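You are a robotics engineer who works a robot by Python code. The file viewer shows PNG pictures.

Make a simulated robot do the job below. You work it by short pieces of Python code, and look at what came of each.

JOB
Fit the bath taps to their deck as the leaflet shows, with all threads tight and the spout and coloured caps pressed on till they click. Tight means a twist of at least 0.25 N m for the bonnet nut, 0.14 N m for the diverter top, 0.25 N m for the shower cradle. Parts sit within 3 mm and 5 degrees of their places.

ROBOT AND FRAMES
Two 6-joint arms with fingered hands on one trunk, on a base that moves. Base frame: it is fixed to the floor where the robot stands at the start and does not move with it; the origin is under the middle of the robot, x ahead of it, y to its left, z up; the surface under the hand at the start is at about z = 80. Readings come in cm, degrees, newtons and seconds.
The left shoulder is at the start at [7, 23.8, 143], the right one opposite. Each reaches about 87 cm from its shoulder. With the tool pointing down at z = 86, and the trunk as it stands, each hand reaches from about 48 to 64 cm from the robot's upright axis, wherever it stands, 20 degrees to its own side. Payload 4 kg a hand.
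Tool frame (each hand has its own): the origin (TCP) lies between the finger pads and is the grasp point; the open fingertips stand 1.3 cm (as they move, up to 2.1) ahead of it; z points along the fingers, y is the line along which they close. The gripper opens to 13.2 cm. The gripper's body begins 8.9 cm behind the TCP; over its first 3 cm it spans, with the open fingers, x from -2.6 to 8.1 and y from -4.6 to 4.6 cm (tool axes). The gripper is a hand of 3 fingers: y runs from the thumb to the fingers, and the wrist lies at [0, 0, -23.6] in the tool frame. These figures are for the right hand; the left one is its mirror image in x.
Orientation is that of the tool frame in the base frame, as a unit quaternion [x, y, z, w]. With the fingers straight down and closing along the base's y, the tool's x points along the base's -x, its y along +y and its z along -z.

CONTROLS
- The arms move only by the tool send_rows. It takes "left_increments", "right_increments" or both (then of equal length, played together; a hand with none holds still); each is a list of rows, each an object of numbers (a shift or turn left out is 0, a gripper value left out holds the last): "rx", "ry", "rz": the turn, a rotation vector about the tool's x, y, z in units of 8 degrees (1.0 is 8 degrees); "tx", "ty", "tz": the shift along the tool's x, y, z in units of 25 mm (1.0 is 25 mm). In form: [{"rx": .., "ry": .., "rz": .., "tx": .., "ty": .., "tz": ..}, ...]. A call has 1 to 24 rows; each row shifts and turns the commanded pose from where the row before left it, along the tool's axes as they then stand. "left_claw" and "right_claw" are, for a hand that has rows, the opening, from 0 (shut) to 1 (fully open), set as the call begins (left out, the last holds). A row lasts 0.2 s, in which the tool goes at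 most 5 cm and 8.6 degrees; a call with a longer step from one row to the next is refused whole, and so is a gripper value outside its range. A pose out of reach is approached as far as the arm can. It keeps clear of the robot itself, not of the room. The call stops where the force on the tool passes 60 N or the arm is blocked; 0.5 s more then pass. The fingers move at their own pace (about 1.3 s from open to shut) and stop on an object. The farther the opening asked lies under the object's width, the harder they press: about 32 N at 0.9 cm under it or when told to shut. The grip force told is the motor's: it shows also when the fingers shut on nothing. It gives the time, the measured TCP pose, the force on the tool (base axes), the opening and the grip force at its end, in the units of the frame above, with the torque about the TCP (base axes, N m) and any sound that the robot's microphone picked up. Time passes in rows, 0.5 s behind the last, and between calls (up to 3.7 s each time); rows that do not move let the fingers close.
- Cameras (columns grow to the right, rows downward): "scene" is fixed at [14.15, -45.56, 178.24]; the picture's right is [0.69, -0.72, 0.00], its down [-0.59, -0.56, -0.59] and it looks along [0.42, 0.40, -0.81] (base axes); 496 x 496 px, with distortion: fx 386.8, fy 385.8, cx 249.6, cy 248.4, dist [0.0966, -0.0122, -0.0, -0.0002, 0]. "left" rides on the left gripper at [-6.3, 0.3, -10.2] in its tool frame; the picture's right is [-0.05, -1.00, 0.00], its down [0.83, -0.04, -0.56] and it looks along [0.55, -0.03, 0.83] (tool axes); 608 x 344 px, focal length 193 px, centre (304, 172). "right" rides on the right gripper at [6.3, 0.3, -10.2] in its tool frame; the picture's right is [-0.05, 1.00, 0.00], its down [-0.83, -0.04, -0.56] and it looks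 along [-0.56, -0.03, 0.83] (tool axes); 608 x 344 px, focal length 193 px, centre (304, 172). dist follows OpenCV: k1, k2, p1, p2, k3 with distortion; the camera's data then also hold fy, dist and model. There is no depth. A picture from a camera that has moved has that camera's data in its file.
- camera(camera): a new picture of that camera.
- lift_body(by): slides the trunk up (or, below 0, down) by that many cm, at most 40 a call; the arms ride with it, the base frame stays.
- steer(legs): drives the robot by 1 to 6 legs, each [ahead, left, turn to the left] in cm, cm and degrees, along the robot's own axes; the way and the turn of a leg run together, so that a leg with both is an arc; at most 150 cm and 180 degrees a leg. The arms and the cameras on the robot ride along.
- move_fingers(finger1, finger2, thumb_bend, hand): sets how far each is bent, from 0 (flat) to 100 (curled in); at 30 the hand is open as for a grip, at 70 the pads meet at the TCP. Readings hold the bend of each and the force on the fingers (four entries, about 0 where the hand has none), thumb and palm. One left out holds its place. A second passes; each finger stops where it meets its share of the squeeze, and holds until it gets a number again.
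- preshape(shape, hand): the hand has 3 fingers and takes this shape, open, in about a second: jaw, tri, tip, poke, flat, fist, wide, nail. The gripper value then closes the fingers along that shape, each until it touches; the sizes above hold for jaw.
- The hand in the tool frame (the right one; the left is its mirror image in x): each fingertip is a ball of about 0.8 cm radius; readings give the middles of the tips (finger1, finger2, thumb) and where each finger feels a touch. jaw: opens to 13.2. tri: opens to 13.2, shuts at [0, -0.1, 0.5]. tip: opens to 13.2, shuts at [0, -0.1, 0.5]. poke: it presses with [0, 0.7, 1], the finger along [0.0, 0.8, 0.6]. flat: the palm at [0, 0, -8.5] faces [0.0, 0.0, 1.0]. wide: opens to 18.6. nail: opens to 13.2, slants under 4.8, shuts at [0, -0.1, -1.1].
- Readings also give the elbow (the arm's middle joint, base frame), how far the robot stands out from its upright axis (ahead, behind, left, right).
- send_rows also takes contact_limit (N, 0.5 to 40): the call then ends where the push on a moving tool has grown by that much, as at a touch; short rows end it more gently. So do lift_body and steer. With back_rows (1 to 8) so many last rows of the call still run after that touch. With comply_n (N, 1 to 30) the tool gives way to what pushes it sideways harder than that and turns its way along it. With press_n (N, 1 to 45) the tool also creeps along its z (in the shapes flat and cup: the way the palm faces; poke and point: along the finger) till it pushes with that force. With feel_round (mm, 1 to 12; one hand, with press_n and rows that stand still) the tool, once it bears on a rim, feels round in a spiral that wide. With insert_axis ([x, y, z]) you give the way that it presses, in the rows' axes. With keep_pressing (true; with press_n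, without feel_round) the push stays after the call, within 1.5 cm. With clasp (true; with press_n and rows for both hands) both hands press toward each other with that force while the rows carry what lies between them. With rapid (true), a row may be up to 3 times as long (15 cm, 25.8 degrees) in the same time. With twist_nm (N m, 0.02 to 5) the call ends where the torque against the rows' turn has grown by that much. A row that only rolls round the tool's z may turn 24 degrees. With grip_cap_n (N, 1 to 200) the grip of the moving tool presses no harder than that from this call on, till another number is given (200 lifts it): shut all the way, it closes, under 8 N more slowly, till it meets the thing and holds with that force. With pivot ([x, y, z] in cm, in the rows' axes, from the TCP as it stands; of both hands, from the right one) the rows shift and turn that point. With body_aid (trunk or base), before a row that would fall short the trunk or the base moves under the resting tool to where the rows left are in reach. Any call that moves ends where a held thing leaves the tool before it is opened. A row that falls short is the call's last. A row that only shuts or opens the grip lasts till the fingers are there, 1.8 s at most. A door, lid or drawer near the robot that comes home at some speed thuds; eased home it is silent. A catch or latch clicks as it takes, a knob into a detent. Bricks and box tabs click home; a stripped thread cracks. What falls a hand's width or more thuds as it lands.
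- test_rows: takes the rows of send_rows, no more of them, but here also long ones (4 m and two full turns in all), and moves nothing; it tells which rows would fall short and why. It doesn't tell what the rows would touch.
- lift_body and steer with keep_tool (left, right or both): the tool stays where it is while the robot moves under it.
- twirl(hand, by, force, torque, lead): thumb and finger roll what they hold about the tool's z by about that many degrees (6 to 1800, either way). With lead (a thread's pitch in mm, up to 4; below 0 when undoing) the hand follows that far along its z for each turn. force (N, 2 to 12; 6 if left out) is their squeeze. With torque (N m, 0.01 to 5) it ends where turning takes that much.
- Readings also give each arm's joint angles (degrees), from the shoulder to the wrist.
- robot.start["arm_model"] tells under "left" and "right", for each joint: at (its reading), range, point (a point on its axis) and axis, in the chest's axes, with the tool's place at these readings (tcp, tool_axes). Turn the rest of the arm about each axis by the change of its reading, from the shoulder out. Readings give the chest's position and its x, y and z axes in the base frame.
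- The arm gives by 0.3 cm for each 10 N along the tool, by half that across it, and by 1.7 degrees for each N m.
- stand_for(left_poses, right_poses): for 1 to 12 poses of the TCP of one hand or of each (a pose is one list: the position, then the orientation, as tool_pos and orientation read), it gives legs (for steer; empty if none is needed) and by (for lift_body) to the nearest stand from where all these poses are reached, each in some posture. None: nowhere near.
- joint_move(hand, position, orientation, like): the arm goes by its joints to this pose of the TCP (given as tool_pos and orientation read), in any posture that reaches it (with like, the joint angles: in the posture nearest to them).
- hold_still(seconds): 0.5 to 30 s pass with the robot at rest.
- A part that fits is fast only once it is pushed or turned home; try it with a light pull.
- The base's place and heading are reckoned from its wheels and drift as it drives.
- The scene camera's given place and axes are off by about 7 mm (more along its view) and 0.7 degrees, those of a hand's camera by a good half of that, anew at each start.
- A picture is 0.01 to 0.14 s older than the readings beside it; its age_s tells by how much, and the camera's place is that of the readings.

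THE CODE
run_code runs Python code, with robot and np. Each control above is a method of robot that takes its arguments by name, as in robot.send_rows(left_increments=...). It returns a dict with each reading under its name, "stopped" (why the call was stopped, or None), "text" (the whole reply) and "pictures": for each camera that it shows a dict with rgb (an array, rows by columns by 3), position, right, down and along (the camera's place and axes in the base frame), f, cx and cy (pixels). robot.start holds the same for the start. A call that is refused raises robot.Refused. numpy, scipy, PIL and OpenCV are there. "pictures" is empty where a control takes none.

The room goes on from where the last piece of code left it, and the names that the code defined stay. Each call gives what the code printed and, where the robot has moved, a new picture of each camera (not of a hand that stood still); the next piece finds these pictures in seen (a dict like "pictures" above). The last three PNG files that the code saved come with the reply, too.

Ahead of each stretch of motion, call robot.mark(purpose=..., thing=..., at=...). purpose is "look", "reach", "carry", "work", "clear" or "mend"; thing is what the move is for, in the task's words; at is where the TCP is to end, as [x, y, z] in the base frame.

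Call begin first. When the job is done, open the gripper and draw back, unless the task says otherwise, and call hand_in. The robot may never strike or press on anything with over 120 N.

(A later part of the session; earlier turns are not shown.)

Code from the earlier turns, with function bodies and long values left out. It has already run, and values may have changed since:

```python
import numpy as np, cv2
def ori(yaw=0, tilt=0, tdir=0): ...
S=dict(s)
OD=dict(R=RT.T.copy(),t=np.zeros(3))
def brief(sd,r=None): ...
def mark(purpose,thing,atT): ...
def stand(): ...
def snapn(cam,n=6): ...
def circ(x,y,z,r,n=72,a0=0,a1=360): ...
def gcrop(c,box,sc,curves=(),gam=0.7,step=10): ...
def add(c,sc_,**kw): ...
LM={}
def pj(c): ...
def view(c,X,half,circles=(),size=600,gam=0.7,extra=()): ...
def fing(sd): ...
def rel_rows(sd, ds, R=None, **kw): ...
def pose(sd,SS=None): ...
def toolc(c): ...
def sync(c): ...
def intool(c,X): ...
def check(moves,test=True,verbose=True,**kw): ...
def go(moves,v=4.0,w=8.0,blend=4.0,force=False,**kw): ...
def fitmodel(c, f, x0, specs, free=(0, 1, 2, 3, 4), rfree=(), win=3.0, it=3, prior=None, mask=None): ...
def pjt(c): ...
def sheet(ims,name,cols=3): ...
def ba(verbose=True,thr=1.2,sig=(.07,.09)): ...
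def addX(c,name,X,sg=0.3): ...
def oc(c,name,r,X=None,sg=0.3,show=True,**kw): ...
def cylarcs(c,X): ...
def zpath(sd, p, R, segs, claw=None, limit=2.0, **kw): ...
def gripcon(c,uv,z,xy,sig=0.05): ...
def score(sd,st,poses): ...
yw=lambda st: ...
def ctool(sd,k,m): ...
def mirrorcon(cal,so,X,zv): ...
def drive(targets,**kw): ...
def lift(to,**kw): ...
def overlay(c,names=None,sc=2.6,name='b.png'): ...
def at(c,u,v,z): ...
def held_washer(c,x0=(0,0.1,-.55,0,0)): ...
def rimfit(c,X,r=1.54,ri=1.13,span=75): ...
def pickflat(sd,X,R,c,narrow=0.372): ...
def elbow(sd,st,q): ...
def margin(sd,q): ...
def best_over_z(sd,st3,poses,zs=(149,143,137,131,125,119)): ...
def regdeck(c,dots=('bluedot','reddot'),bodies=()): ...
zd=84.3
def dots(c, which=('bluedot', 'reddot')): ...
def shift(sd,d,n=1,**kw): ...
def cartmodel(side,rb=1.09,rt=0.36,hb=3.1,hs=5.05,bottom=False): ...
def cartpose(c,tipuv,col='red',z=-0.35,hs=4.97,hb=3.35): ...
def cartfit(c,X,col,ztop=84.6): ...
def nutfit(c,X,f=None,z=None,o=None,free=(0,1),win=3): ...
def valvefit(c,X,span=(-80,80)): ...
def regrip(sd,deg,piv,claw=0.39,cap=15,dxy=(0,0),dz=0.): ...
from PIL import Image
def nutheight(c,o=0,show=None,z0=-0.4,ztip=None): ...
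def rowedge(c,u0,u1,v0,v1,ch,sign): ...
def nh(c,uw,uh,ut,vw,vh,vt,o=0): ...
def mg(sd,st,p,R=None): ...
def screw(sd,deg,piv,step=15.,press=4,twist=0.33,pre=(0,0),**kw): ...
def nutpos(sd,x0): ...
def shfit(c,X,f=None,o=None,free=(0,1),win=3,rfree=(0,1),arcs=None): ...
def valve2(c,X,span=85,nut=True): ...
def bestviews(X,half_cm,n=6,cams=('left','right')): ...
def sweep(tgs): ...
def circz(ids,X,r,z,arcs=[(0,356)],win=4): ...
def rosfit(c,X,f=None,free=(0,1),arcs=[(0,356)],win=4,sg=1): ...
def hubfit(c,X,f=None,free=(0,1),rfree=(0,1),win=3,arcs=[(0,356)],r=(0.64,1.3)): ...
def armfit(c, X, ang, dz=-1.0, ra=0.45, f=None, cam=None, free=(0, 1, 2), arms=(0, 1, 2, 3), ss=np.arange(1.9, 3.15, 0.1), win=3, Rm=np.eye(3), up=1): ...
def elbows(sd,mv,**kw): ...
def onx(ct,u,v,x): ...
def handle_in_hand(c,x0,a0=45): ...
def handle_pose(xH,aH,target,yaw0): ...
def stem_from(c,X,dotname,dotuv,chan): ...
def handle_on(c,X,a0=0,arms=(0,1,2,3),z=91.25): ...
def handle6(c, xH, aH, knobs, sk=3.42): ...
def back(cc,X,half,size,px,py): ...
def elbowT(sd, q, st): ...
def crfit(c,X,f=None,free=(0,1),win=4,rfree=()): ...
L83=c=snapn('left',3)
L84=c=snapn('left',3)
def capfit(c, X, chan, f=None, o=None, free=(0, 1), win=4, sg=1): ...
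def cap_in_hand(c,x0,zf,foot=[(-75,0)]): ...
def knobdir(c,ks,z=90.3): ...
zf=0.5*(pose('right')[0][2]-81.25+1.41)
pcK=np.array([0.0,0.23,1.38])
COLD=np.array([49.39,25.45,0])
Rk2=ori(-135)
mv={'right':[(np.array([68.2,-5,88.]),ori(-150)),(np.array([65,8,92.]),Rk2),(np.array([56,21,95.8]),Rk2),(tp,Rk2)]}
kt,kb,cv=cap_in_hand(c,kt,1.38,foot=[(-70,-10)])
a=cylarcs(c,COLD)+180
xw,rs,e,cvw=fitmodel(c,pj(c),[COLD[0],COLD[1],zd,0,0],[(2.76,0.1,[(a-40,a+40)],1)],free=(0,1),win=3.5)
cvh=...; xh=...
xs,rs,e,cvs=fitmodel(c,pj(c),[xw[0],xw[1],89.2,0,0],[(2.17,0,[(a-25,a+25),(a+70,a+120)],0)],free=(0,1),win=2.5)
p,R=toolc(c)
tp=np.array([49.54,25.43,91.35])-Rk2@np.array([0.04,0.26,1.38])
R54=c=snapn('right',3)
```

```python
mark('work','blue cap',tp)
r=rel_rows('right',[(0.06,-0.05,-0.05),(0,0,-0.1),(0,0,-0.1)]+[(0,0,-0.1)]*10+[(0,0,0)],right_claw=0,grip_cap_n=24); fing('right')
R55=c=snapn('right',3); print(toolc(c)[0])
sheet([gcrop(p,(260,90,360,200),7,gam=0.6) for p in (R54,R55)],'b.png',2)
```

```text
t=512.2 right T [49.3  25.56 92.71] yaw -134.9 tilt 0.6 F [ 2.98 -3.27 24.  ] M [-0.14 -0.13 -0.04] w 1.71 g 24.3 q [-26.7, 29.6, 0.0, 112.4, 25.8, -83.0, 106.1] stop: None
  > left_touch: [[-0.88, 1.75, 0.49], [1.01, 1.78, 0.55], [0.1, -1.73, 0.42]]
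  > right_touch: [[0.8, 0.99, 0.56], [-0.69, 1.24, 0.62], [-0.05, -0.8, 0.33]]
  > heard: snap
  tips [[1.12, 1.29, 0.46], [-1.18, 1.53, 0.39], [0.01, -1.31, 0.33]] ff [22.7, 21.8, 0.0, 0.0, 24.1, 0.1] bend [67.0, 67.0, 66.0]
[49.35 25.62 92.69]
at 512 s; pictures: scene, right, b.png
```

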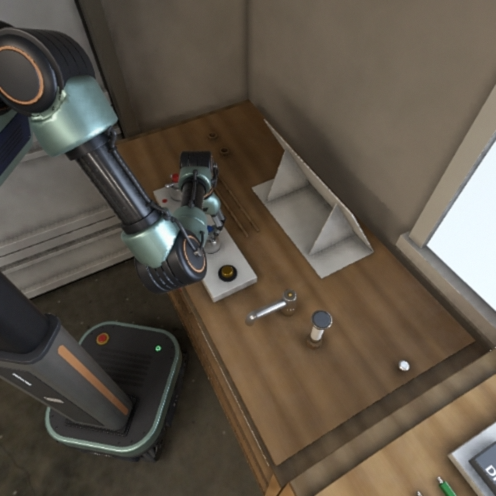

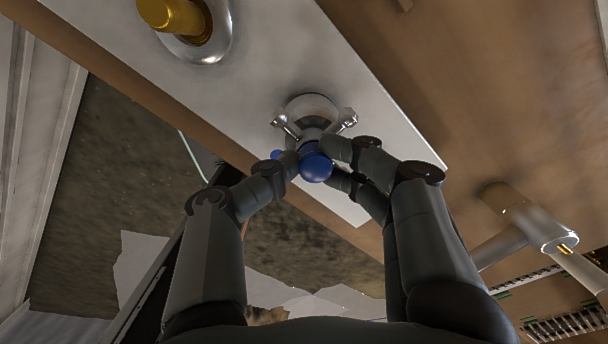

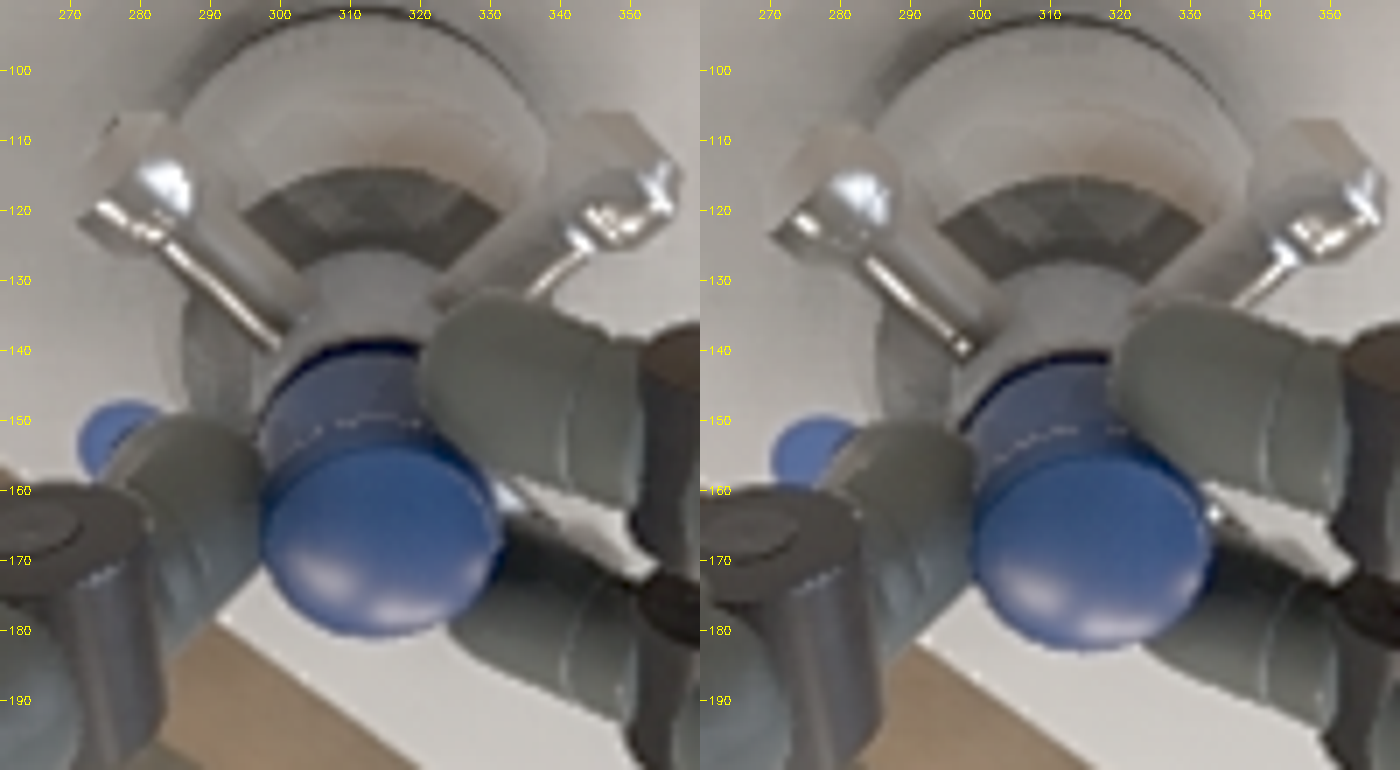

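```python
r=rel_rows('right',[(0.03,-0.03,0.4),(0,0,0.35),(0,0,0.3),(0,0,0),(0,0,0)]); print(r.get('right_mean force'))
if r['right_mean force'][2]>-1.8:
    r=rel_rows('right',[(0,0,float(np.clip((r['right_mean force'][2]+3)/22,0.05,0.3))),(0,0,0),(0,0,0)]); print(r.get('right_mean force'))
if r['right_mean force'][2]<-1.5:
    mark('clear','blue cap',[49.4,25.5,97])
    r=rel_rows('right',[(0,0,0),(0,0,0),(0,0,1.4),(0,0,2.0)],right_claw=0.42,grip_cap_n=200); fing('left')
    R56=c=snapn('right',6)
    Image.fromarray(gcrop(c,(250,65,380,195),7,gam=0.6)).save('b.png')
```

```text
t=513.3 right T [49.17 25.56 92.77] yaw -135.2 tilt 0.2 F [2.57 1.52 0.8 ] M [-0.06 -0.04 -0.02] w 1.68 g 24.0 q [-27.0, 30.3, 0.0, 112.8, 26.7, -83.1, 106.6] stop: None
  > left_touch: [[-0.91, 1.8, 0.51], [0.98, 1.78, 0.51], [0.14, -1.75, 0.38]]
  > right_touch: [[0.95, 0.94, 0.36], [-0.73, 1.19, 0.36], [-0.09, -0.84, 0.21]]
[2.28, 0.17, 1.56]
t=514.0 right T [49.17 25.53 92.81] yaw -135.2 tilt 0.2 F [ 2.58  3.19 -3.4 ] M [ 0.01 -0.05 -0.02] w 1.63 g 24.0 q [-27.1, 30.5, 0.0, 113.0, 26.9, -83.1, 106.7] stop: None
  > left_touch: [[-0.93, 1.7, 0.5], [1.05, 1.76, 0.48], [0.03, -1.66, 0.33]]
  > right_touch: [[0.83, 0.87, 0.41], [-0.65, 1.31, 0.42], [-0.11, -0.81, 0.17]]
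[1.42, 2.64, -3.62]
t=516.7 right T [49.25 25.53 96.48] yaw -135.2 tilt 0.1 F [-0.26 -0.18  1.2 ] M [0.   0.02 0.03] w 5.5 g 0.0 q [-28.4, 36.5, 0.0, 119.3, 31.6, -86.0, 112.2] stop: None
  > left_touch: [[-0.91, 1.68, 0.47], [1.03, 1.76, 0.41], [0.07, -1.75, 0.42]]
  tips [[-1.17, 2.23, 0.51], [1.15, 2.25, 0.5], [-0.06, -2.36, 0.47]] ff [6.1, 7.7, 0.0, 0.1, 13.2, 0.0] bend [62.0, 61.0, 61.0]
at 517 s; pictures: scene, right, b.png
```

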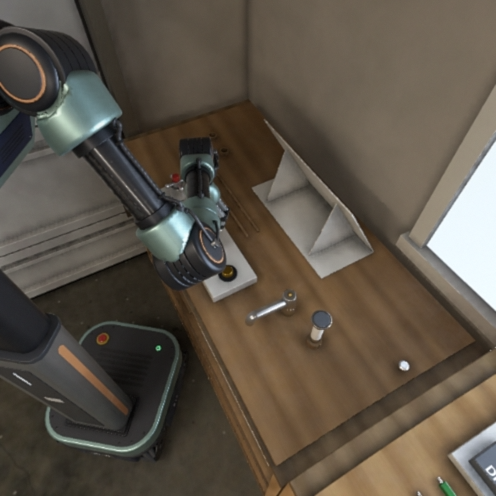

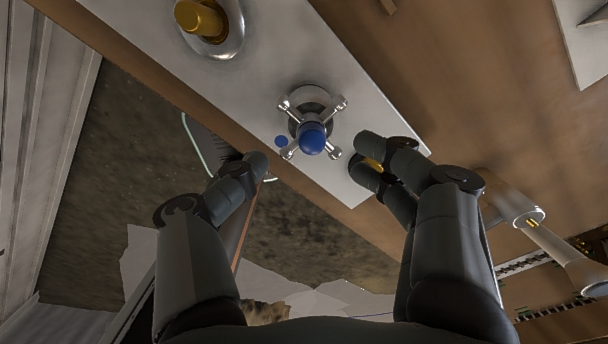

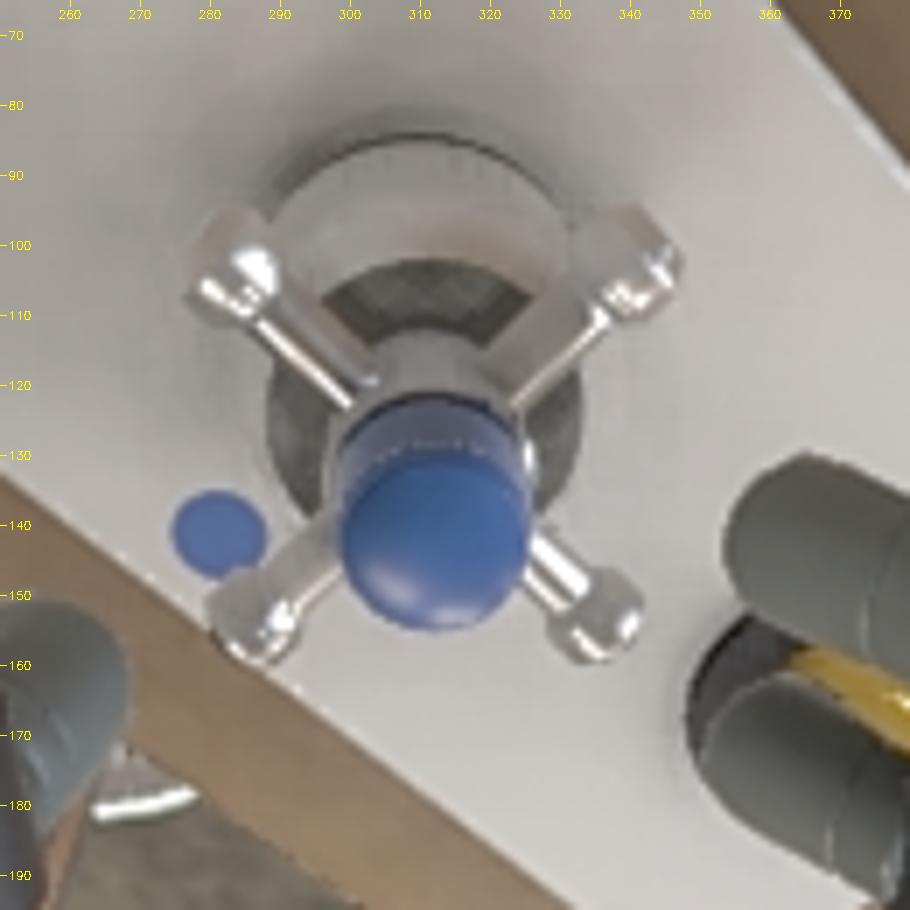

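```python
knobdir(c,[(284.5,103),(339.3,102.5),(286.3,153),(335,153)])
STUD=np.array([LM['stud'][0],LM['stud'][1],0]); print(STUD)
tg=[(4.3,19.5,-35)]
print([mg('left',(*tg[0],149),(STUD[0],STUD[1],z),ori(-80))[1].round(0) for z in (88,93,99)])
sweep(tg)
```

```text
centre [49.48 25.47 90.3 ] r [3.31 3.34 3.38 3.37] angles [-3.7 -1.8 -3.  -3. ] mean -2.9
[49.3  14.47  0.  ]
[array([ -3.,  -3.,   0.,  89.,  -3., -86.,  45.]), array([ -4.,  -4.,   0.,  99.,  -4., -95.,  44.]), array([  -3.,   -5.,    0.,  108.,   -5., -106.,   43.])]
Lel loc [  1.  48. 129.] f -31.6 32.7 l 58.7 71.1 end [ 32.7  58.7 129.5]
Rel loc [ -3. -43. 125.] f -22.4 34.8 l -20.3 -3.4 end [-22.4 -13.8 125.1]
L loc [30. 39. 99.] f -5.4 51.6 l 34.3 75.4 end [51.6 34.3 99.3]
R loc [ 28. -35.  96.] f 7.0 49.3 l -25.3 24.6 end [  7.  -25.3  96.5]
base loc [0. 0. 0.] f 4.3 5.7 l 19.5 26.6 end [ 4.3 19.5  0. ]
at 517 s; pictures: none, as the robot has not moved
```

```python
tg=[(3.8,23,7),(4.2,19.5,-37)]
sweep(tg)
mark('carry','shower cradle',STUD+[0,0,88.5])
r=drive(tg); brief('left'); fing('left')
L85=c=snapn('left',3); overlay(c)
```

```text
Lel loc [  1.  48. 129.] f -32.0 33.9 l 57.6 71.1 end [ 33.9  57.6 129.5]
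Rel loc [ -3. -43. 125.] f -23.7 35.0 l -20.1 -3.1 end [-23.7 -12.8 125.1]
L loc [30. 39. 99.] f -5.9 52.0 l 32.6 75.3 end [52.  32.6 99.3]
R loc [ 28. -35.  96.] f 5.3 49.2 l -25.4 25.1 end [  5.3 -25.4  96.5]
base loc [0. 0. 0.] f 3.8 4.5 l 19.5 26.6 end [ 4.2 19.5  0. ]
stand [  4.39  19.59 -37.12 148.91] stop: None
  > left_touch: [[-0.91, 1.66, 0.48], [1.01, 1.83, 0.51], [0.12, -1.7, 0.38]]
t=521.2 left T [52.06 32.61 99.29] yaw -115.3 tilt 0.2 F [ 0.26  0.18 -2.5 ] M [-0.01 -0.    0.  ] w 2.88 g 14.5 q [-26.6, 50.2, 0.0, 117.7, 43.9, -82.5, 33.0] stop: None
  tips [[-1.16, 2.14, 0.49], [1.15, 2.25, 0.5], [-0.06, -2.36, 0.47]] ff [6.4, 6.8, 0.0, 0.0, 12.3, 0.0] bend [62.0, 61.0, 61.0]
at 521 s; pictures: scene, right, left, b.png
```

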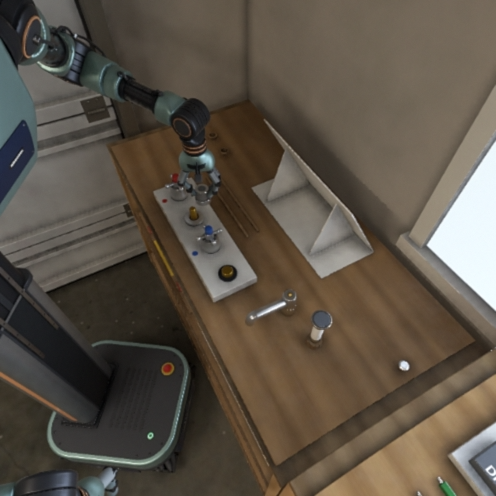

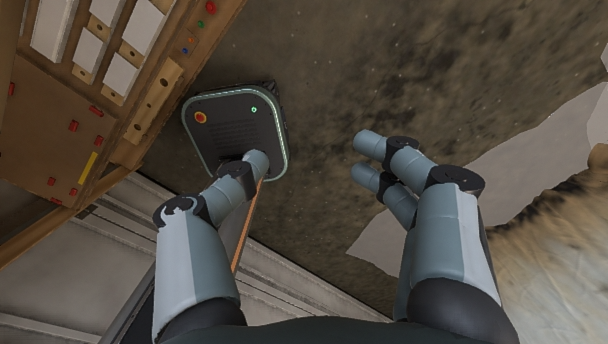

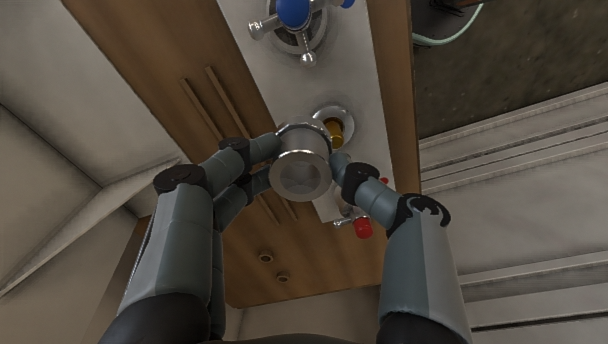

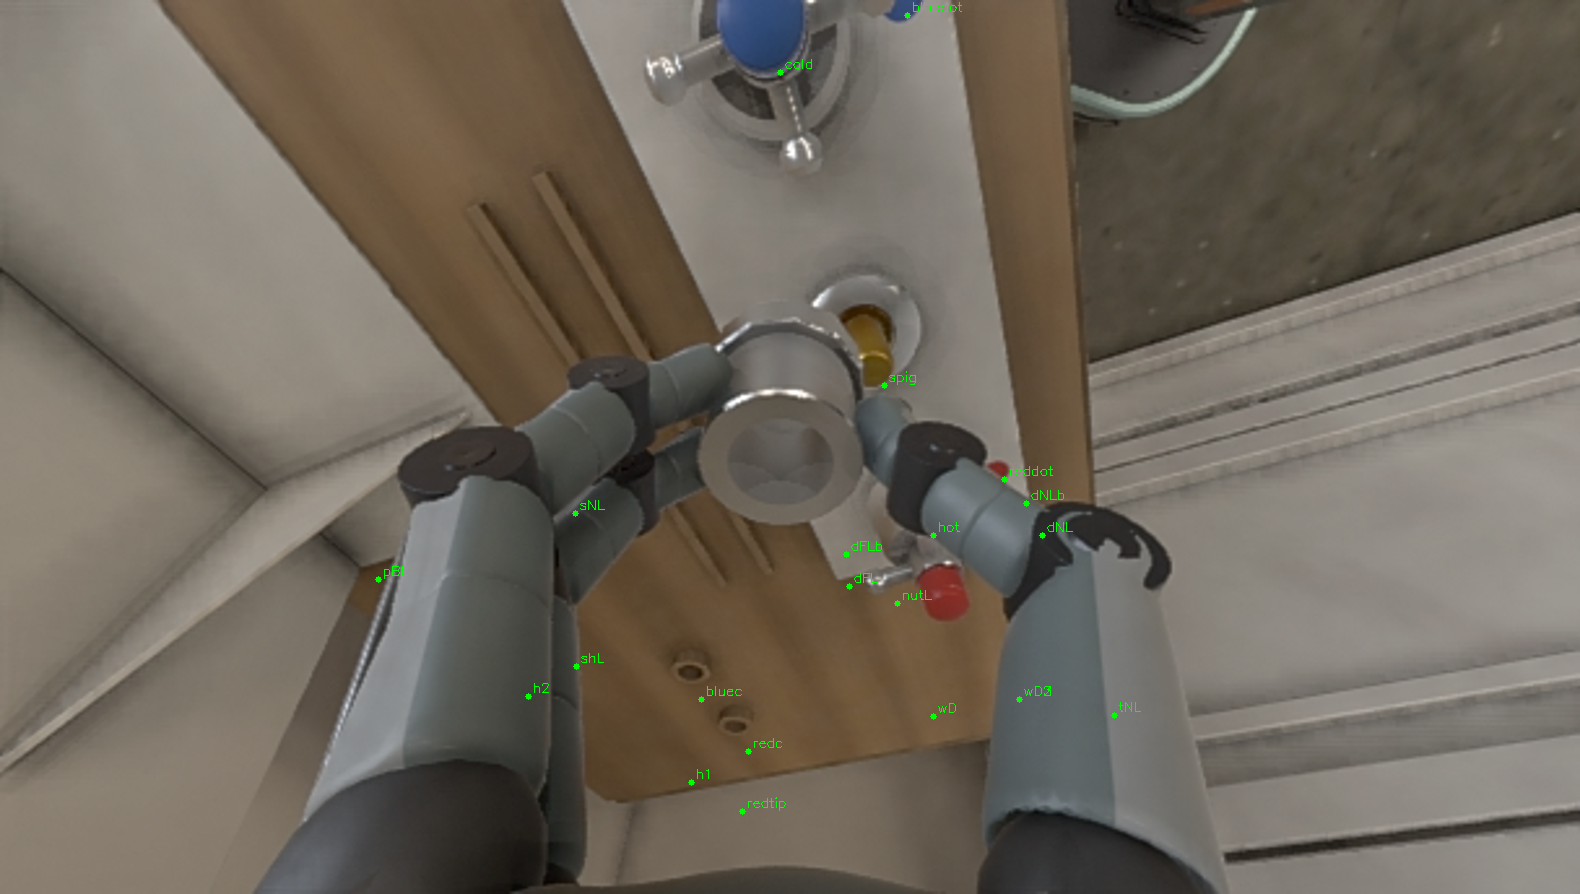

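```python
ims=[]
oc(c,'spig',.8,X=at(c,874/2.6,371/2.6,89.75),sg=.5,win=.25)
add(c,2.6,dFL=(837.5,579))
Xb=at(c,901/2.6,3/2.6,84.32); xb,rs,e,cv=fitmodel(c,pj(c),[*Xb,0,0],[(0.88,0,[(20,140)],1,(1,.5,0))],free=(0,1),win=3); print(xb[:3],e); addX(c,'bluedot',xb[:3],0.6); ims.append(view(c,xb[:3],12,extra=cv,size=300))
ba(verbose=False); print(stand()); brief('left'); sheet(ims,'c.png',2)
xC,rs,e,cv=crfit(c,[0.08,0.16,-0.92,0,0],f=pjt(c),free=(0,1,2,3,4)); print(xC,e)
STUD=np.array([LM['stud'][0],LM['stud'][1],0]); Rk=ori(35); pcC=np.array([xC[0],xC[1],3.73]); tp=STUD+[0,0,87.3]-Rk@pcC
mv={'left':[(np.array([53,19,98.5]),ori(-30)),(tp+[0.3,0,3.5],ori(20)),(tp,Rk)]}
print(check(mv,blend=3,w=8.4))
```

```text
164 spig [49.65 36.65 89.75] d [-0.03  0.04] r 0.73 e 0.038
[44.19 24.74 84.32] 0.059603947542901804
(np.float64(4.484848969901772), np.float64(19.605905424698616), np.float64(-36.11596431074646), 148.91)
t=521.2 left T [51.92 33.46 99.29] yaw -114.3 tilt 0.2 F [ 0.25  0.19 -2.5 ] M [-0.01 -0.    0.  ] w 2.88 g 14.5 q [-26.6, 50.2, 0.0, 117.7, 43.9, -82.5, 33.0] stop: None
[ 0.15  0.16 -0.93  0.19 -1.8 ] 0.1276649092567923
left 20 rows, ik 0.01 dq 8 end [ -3.  -3.   0.  95.  -3. -92. 161.] min [ -27.   -3.    0.   95.   -3. -104.   33.] max [ -3.  50.   0. 118.  44. -82. 161.] elbow l 33.0 57.0 z 117.0
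True
at 521 s; pictures: scene, c.png
```

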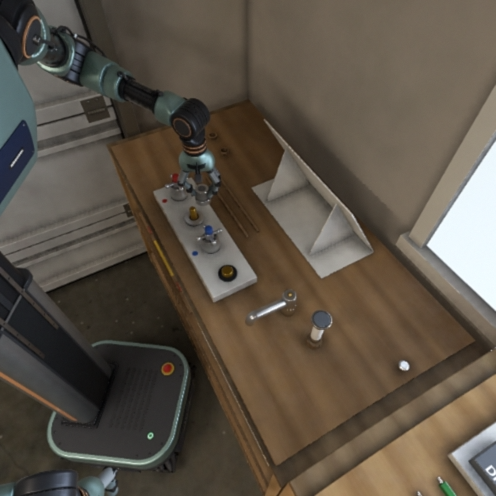

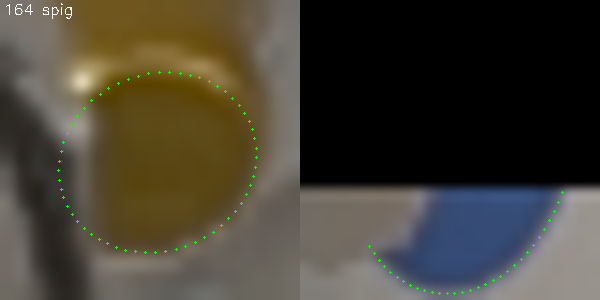

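```python
r=go(mv,blend=3,w=8.4); fing('left')
L86=c=snapn('left',4)
f=pjt(c)
xC,rs,e,cv=crfit(c,[xC[0],xC[1],xC[2],0,0],f=f,free=(0,1,2)); print('top',xC[:3],e)
def footfit(c,x0,z=3.73,arc=(135,225)):
    xb,rs,e,cvb=fitmodel(c,pjt(c),[x0[0],x0[1],z-1.4,0,0],[(1.9,0,[arc],0)],free=(0,1),win=2.5); return xb[:3],cvb
for cc in (L83,L84,L85,L86):
    xx=crfit(cc,[xC[0],xC[1],xC[2],0,0],f=f,free=(0,1,2))[0]; xb,cvb=footfit(cc,xx); print(xx[:3],xb)
a=cylarcs(c,STUD)+180
xw,rs,e,cvw=fitmodel(c,pj(c),[STUD[0],STUD[1],zd,0,0],[(2.76,0.1,[(a-85,a+85)],1)],free=(0,1),win=4); print('washer',xw[:3],round(e,2),intool(c,xw[:3]))
xs,rs,e,cvs=fitmodel(c,pj(c),[xw[0],xw[1],84.8,0,0],[(1.54,0,[(a-50,a+50)],-1,(1,1,-1))],free=(0,1),win=3); print('stud',xs[:3],round(e,2),intool(c,xs[:3]))
Image.fromarray(gcrop(c,(240,70,370,220),7,cv+cvb+cvw+cvs,gam=0.6)).save('b.png')
```

```text
t=525.7 left T [49.46 14.39 90.93] yaw 34.9 tilt 0.5 F [ 0.19  0.06 -2.7 ] M [-0.02 -0.03  0.02] w 2.88 g 14.9 q [-3.9, -2.5, 0.0, 95.5, -2.8, -91.7, 160.6] stop: None
  > left_touch: [[-0.88, 1.62, 0.48], [0.95, 1.8, 0.48], [0.16, -1.74, 0.33]]
  tips [[-1.16, 2.14, 0.49], [1.15, 2.25, 0.5], [-0.06, -2.36, 0.47]] ff [6.2, 6.7, 0.0, 0.0, 12.1, 0.0] bend [62.0, 61.0, 61.0]
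top [ 0.22  0.16 -0.82] 0.14779732214237545
[ 0.05  0.16 -0.97] [-0.28  0.17  2.33]
[ 0.09  0.16 -0.92] [0.1  0.15 2.33]
[ 0.18  0.16 -0.86] [0.15 0.15 2.33]
[ 0.22  0.16 -0.82] [0.15 0.14 2.33]
washer [49.48 14.36 84.3 ] 0.1 [ 0.07 -0.28  6.66]
stud [49.35 14.6  84.8 ] 0.2 [ 0.04 -0.    6.16]
at 526 s; pictures: scene, left, b.png
```

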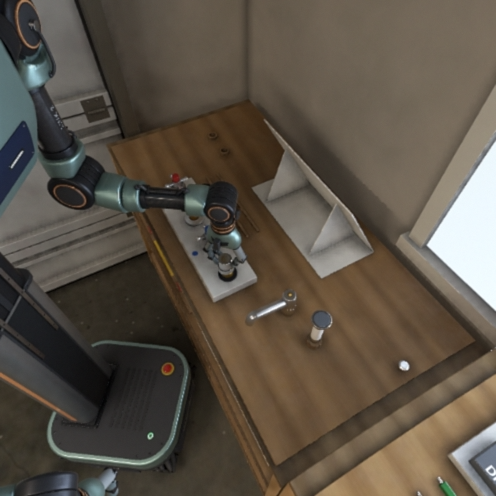

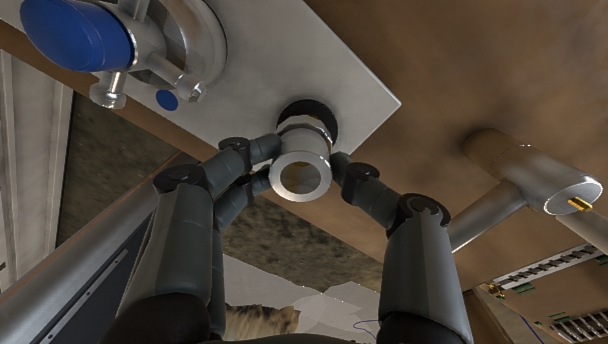

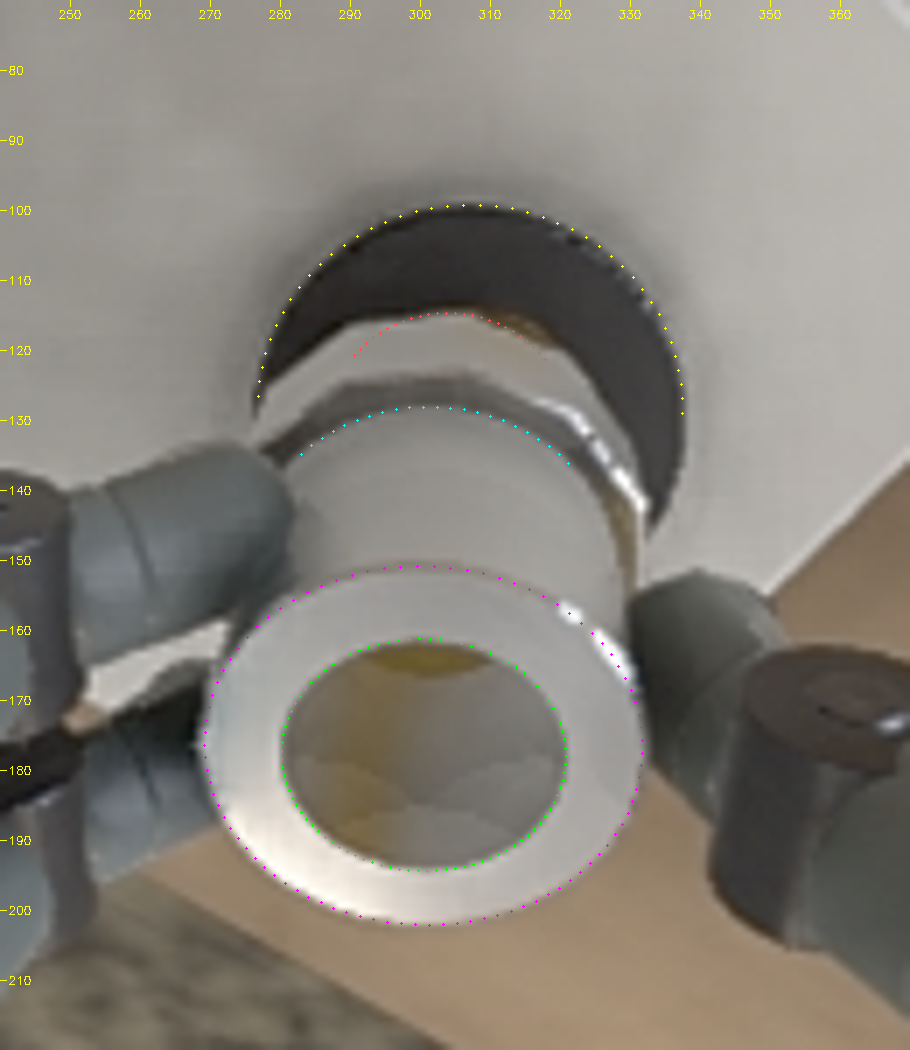

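```python
print(pose('left'))
```

```text
(array([49.46, 14.39, 90.93]), array([[-0.82, -0.57, -0.  ],
       [-0.57,  0.82,  0.01],
       [-0.  ,  0.01, -1.  ]]))
at 526 s; pictures: none, as the robot has not moved
```

```python
Image.fromarray(L86['rgb']).resize((1824,1032),Image.LANCZOS).save('a.png')
```

```text
at 526 s; pictures: a.png
```

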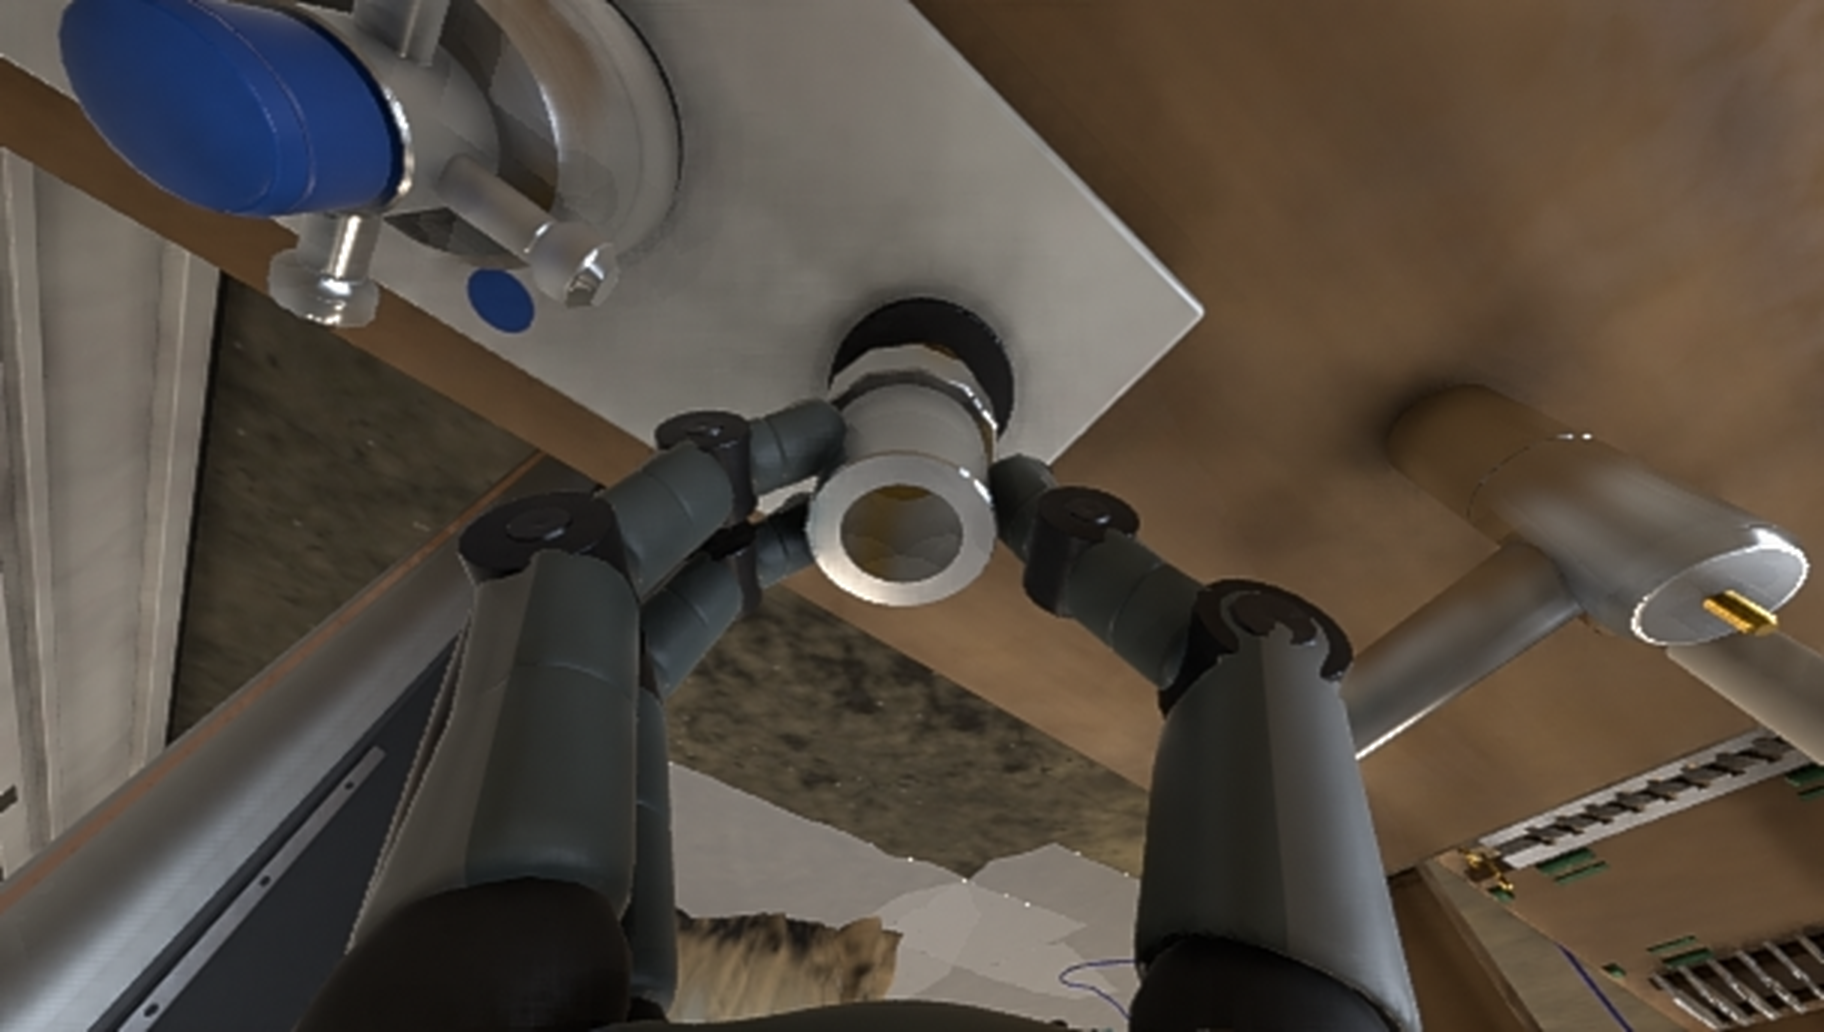

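```python
c=L86
X0=np.array([49.48,14.36,84.8]); a=cylarcs(c,X0)+180
x,rs,e,cv=fitmodel(c,pj(c),[X0[0],X0[1],zd,0,0],[(2.745,0,[(a-85,a+85)],1)],free=(0,1),win=3); print('washer',x[:3],e,intool(c,x[:3]))
x2,rs2,e2,cv2a=fitmodel(c,pj(c),[X0[0],X0[1],zd,0,0],[(2.745,0,[(a-95,a+95)],1)],free=(0,1),rfree=(0,),win=3); print('washer',x2[:3],rs2,e2,intool(c,x2[:3]))
xt,rs,e,cvt=crfit(c,(0.22,0.16,-0.82),pjt(c),free=(0,1,2)); print('top',xt,e)
p,R=toolc(c); print(p,R)
stud=pj(c)(circ(x[0],x[1],86.2,1.53,40))
im=gcrop(c,(255,85,355,210),9,[cv[0],cvt[0],cvt[1],stud,pjt(c)(circ(0.15,0.14,3.8,2.2,48)),pjt(c)(circ(0.15,0.14,2.4,2.2,48))])
im2=gcrop(c,(255,85,355,210),9,[])
sheet([im,im2],'a.png',2)
print(zd)
```

```text
washer [49.48 14.36 84.3 ] 0.12860780616993372 [ 0.07 -0.27  6.66]
washer [49.42 14.31 84.3 ] [2.81] 0.11666644120177128 [ 0.15 -0.29  6.66]
top [ 0.22  0.16 -0.82  0.    0.  ] 0.14778811134578154
[49.38 14.58 90.96] [[-0.82 -0.57 -0.  ]
 [-0.57  0.82  0.01]
 [-0.    0.01 -1.  ]]
84.3
at 526 s; pictures: a.png
```

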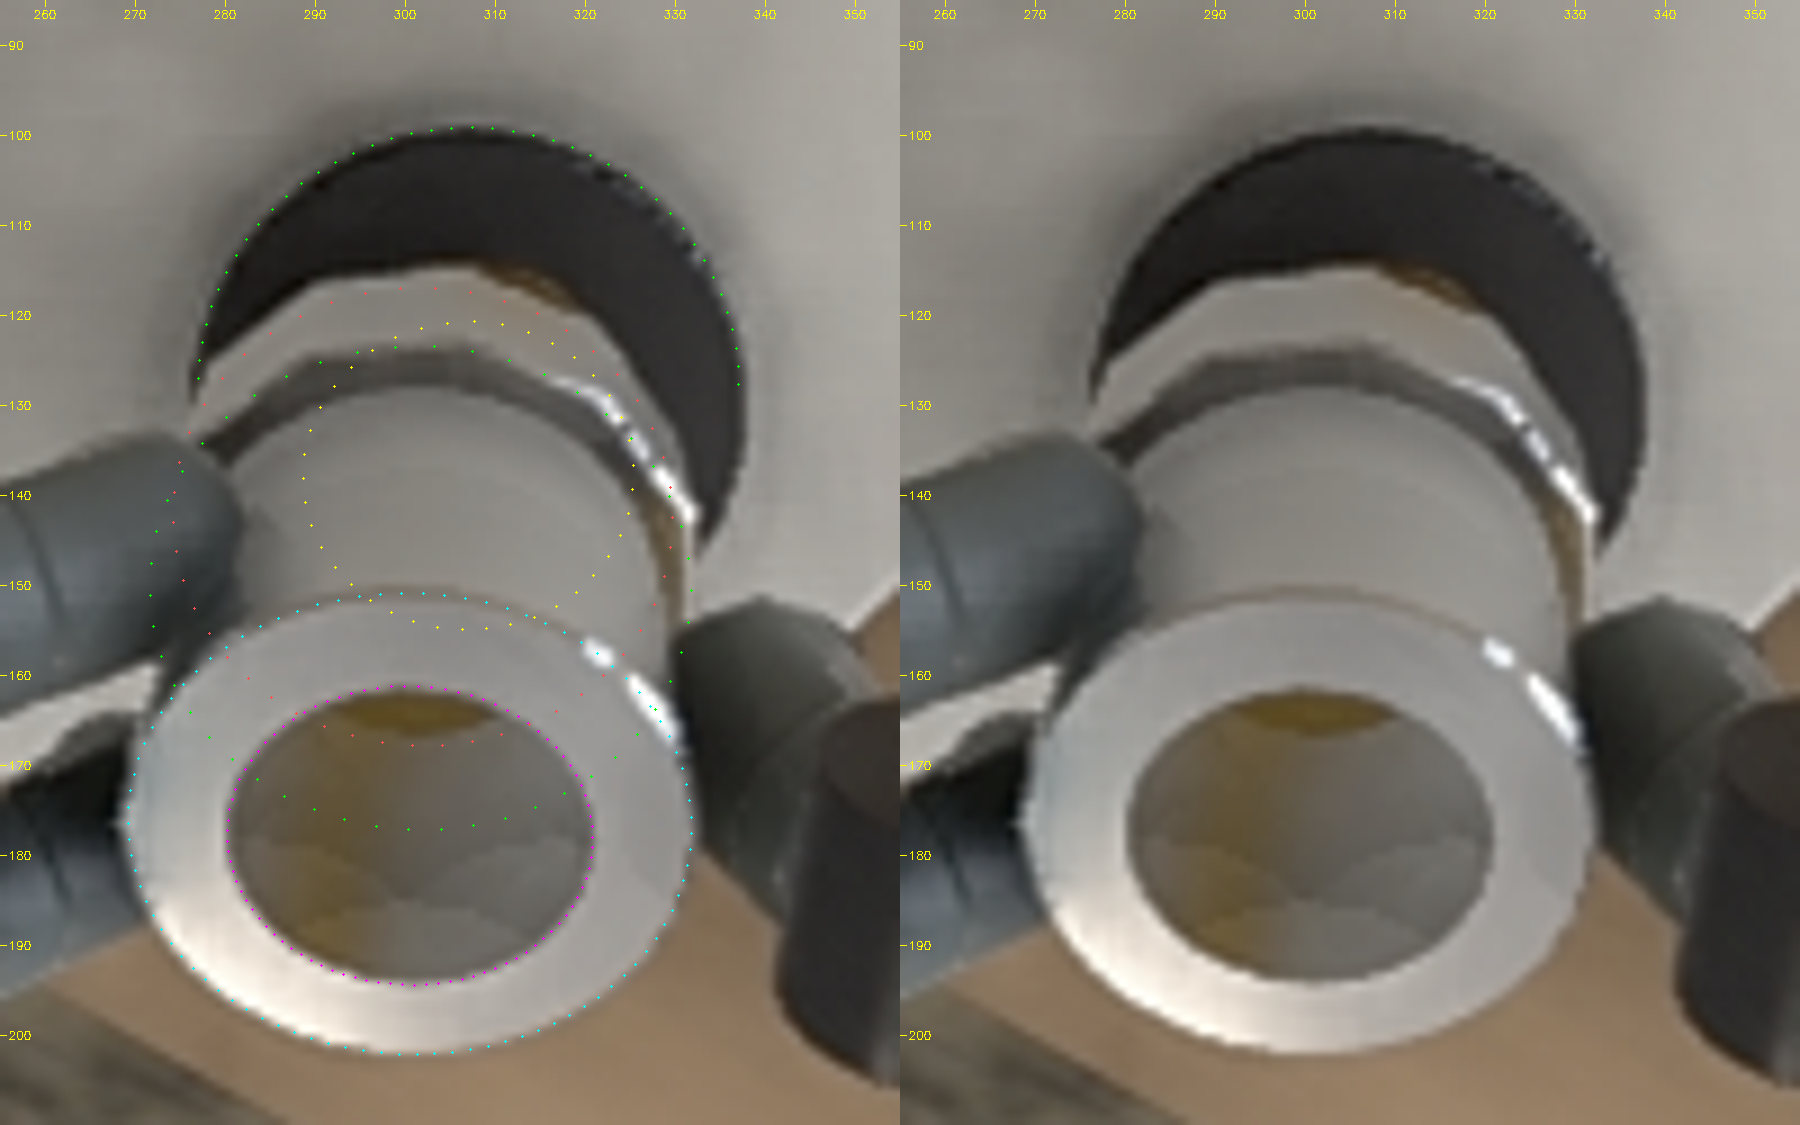

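```python
sync(c); p,R=pose('left')
yaw=np.degrees(np.arctan2(-R[0,1],R[1,1])); Rv=ori(yaw); print(yaw)
pcC=np.array([0.14,0.14,3.8]); tg=np.array([49.47,14.35,0])-Rv@np.array([pcC[0],pcC[1],0]); tg[2]=88.6
print(tg,tg-p)
mark('carry','shower cradle',tg)
r=zpath('left',tg,Rv,[(2.0,0.25),(0.0,0.13)],limit=2.0)
L87=c=snapn('left'); print(toolc(c)[0])
x,rs,e,cv=fitmodel(c,pj(c),[49.47,14.35,zd,0,0],[(2.745,0,[(a-85,a+85)],1)],free=(0,1),win=3); print('washer',x[:3],e,intool(c,x[:3]))
xt,rs,e,cvt=crfit(c,(0.22,0.16,-0.82),pjt(c),free=(0,1,2)); print('top',xt,e)
Image.fromarray(gcrop(c,(245,85,365,215),8,[cv[0],cvt[0],cvt[1]])).save('a.png')
```

```text
34.732954310869516
[49.66 14.31 88.6 ] [ 0.28 -0.26 -2.36]
t=528.3 left T [49.88 14.14 90.02] yaw 34.9 tilt 0.1 F [-0.61  2.22 -1.7 ] M [ 0.06  0.04 -0.03] w 2.9 g 14.9 q [-3.0, -2.4, 0.0, 92.7, -2.3, -89.8, 160.8] stop: stopped in row 11 (left hand): the force on the tool changed by as much as was asked; the commanded pose now lies on the row's line, as far along as the tool got
  > left_touch: [[-0.84, 1.72, 0.51], [1.02, 1.76, 0.5], [0.07, -1.74, 0.37]]
  above ref: 1.42 19 rows
[49.6  14.23 90.08]
washer [49.38 14.36 84.3 ] 0.11889015783168265 [0.11 0.23 5.78]
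top [ 0.18  0.14 -0.87  0.    0.  ] 0.12943359227606188
at 528 s; pictures: scene, left, a.png
```

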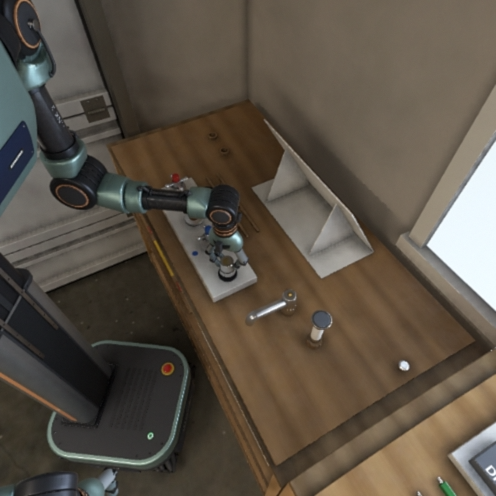

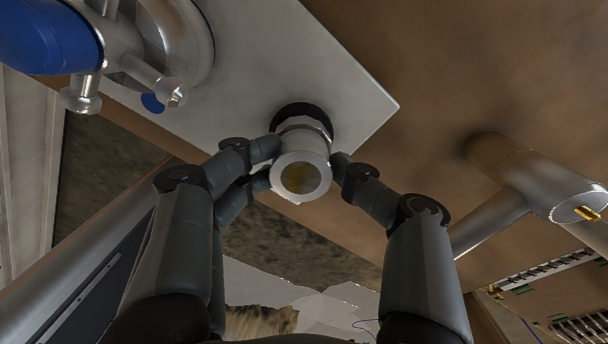

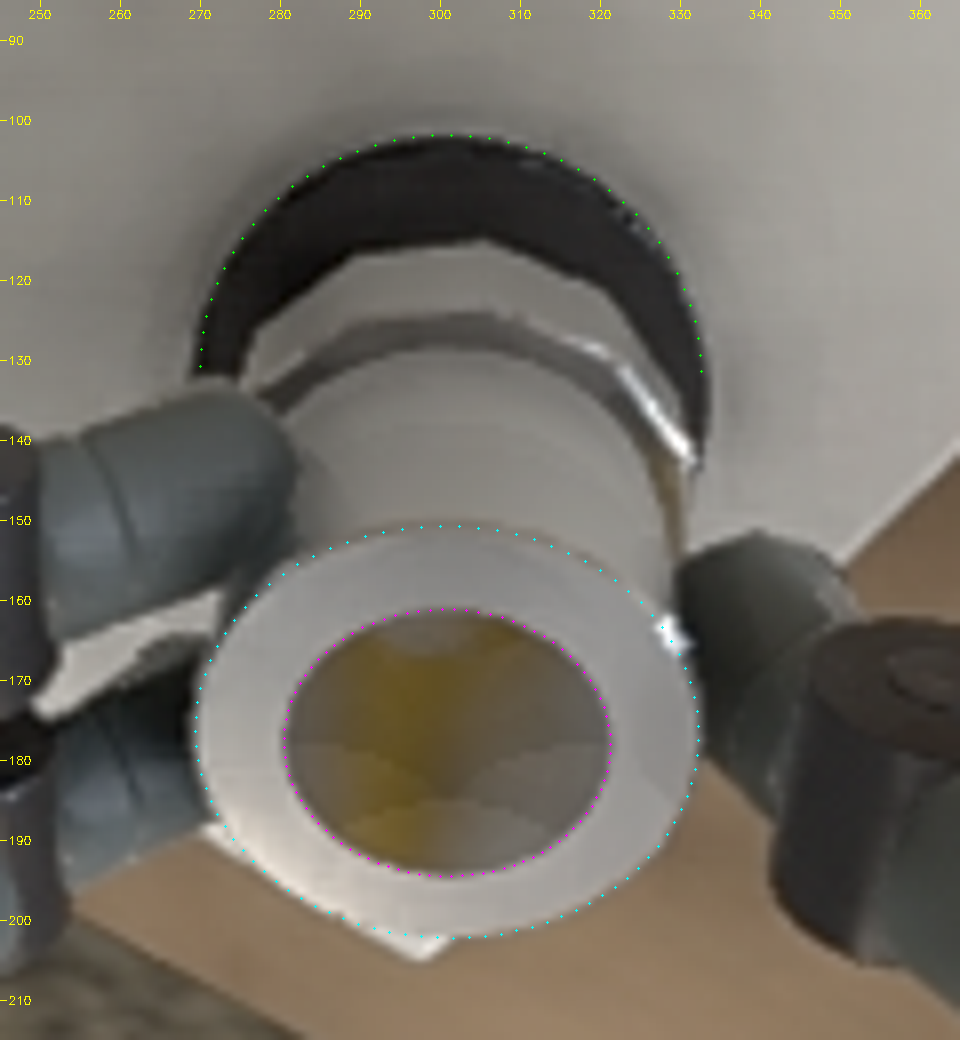

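```python
F=OD['R']@np.array(S['left_contact_force']); d=F[:2]/np.linalg.norm(F[:2])*0.13
r=rel_rows('left',[[d[0],d[1],0]]+[[0,0,-0.12]]*11,contact_limit=3.0)
L88=c=snapn('left'); print(toolc(c)[0])
x,rs,e,cv=fitmodel(c,pj(c),[49.42,14.35,zd,0,0],[(2.745,0,[(a-85,a+85)],1)],free=(0,1),win=3); print('washer',x[:3],e,intool(c,x[:3]))
xt,rs,e,cvt=crfit(c,(0.22,0.16,-0.82),pjt(c),free=(0,1,2)); print('top',xt,e)
Image.fromarray(gcrop(c,(245,85,365,215),8,[cv[0],cvt[0],cvt[1]])).save('a.png')
```

```text
t=530.4 left T [49.62 14.28 89.29] yaw 34.9 tilt 0.1 F [-0.23 -1.55 -3.9 ] M [0.01 0.03 0.04] w 2.88 g 14.5 q [-3.3, -2.2, 0.0, 91.7, -2.1, -88.3, 160.9] stop: stopped in row 8 (left hand): the force on the tool changed by as much as was asked; the commanded pose now lies on the row's line, as far along as the tool got
  > left_touch: [[-0.93, 1.58, 0.49], [1.05, 1.85, 0.52], [0.11, -1.67, 0.38]]
[49.59 14.37 89.29]
washer [49.46 14.37 84.3 ] 0.16972626391209686 [0.09 0.07 4.99]
top [ 0.17  0.13 -0.86  0.    0.  ] 0.11692562011649694
at 530 s; pictures: scene, left, a.png
```

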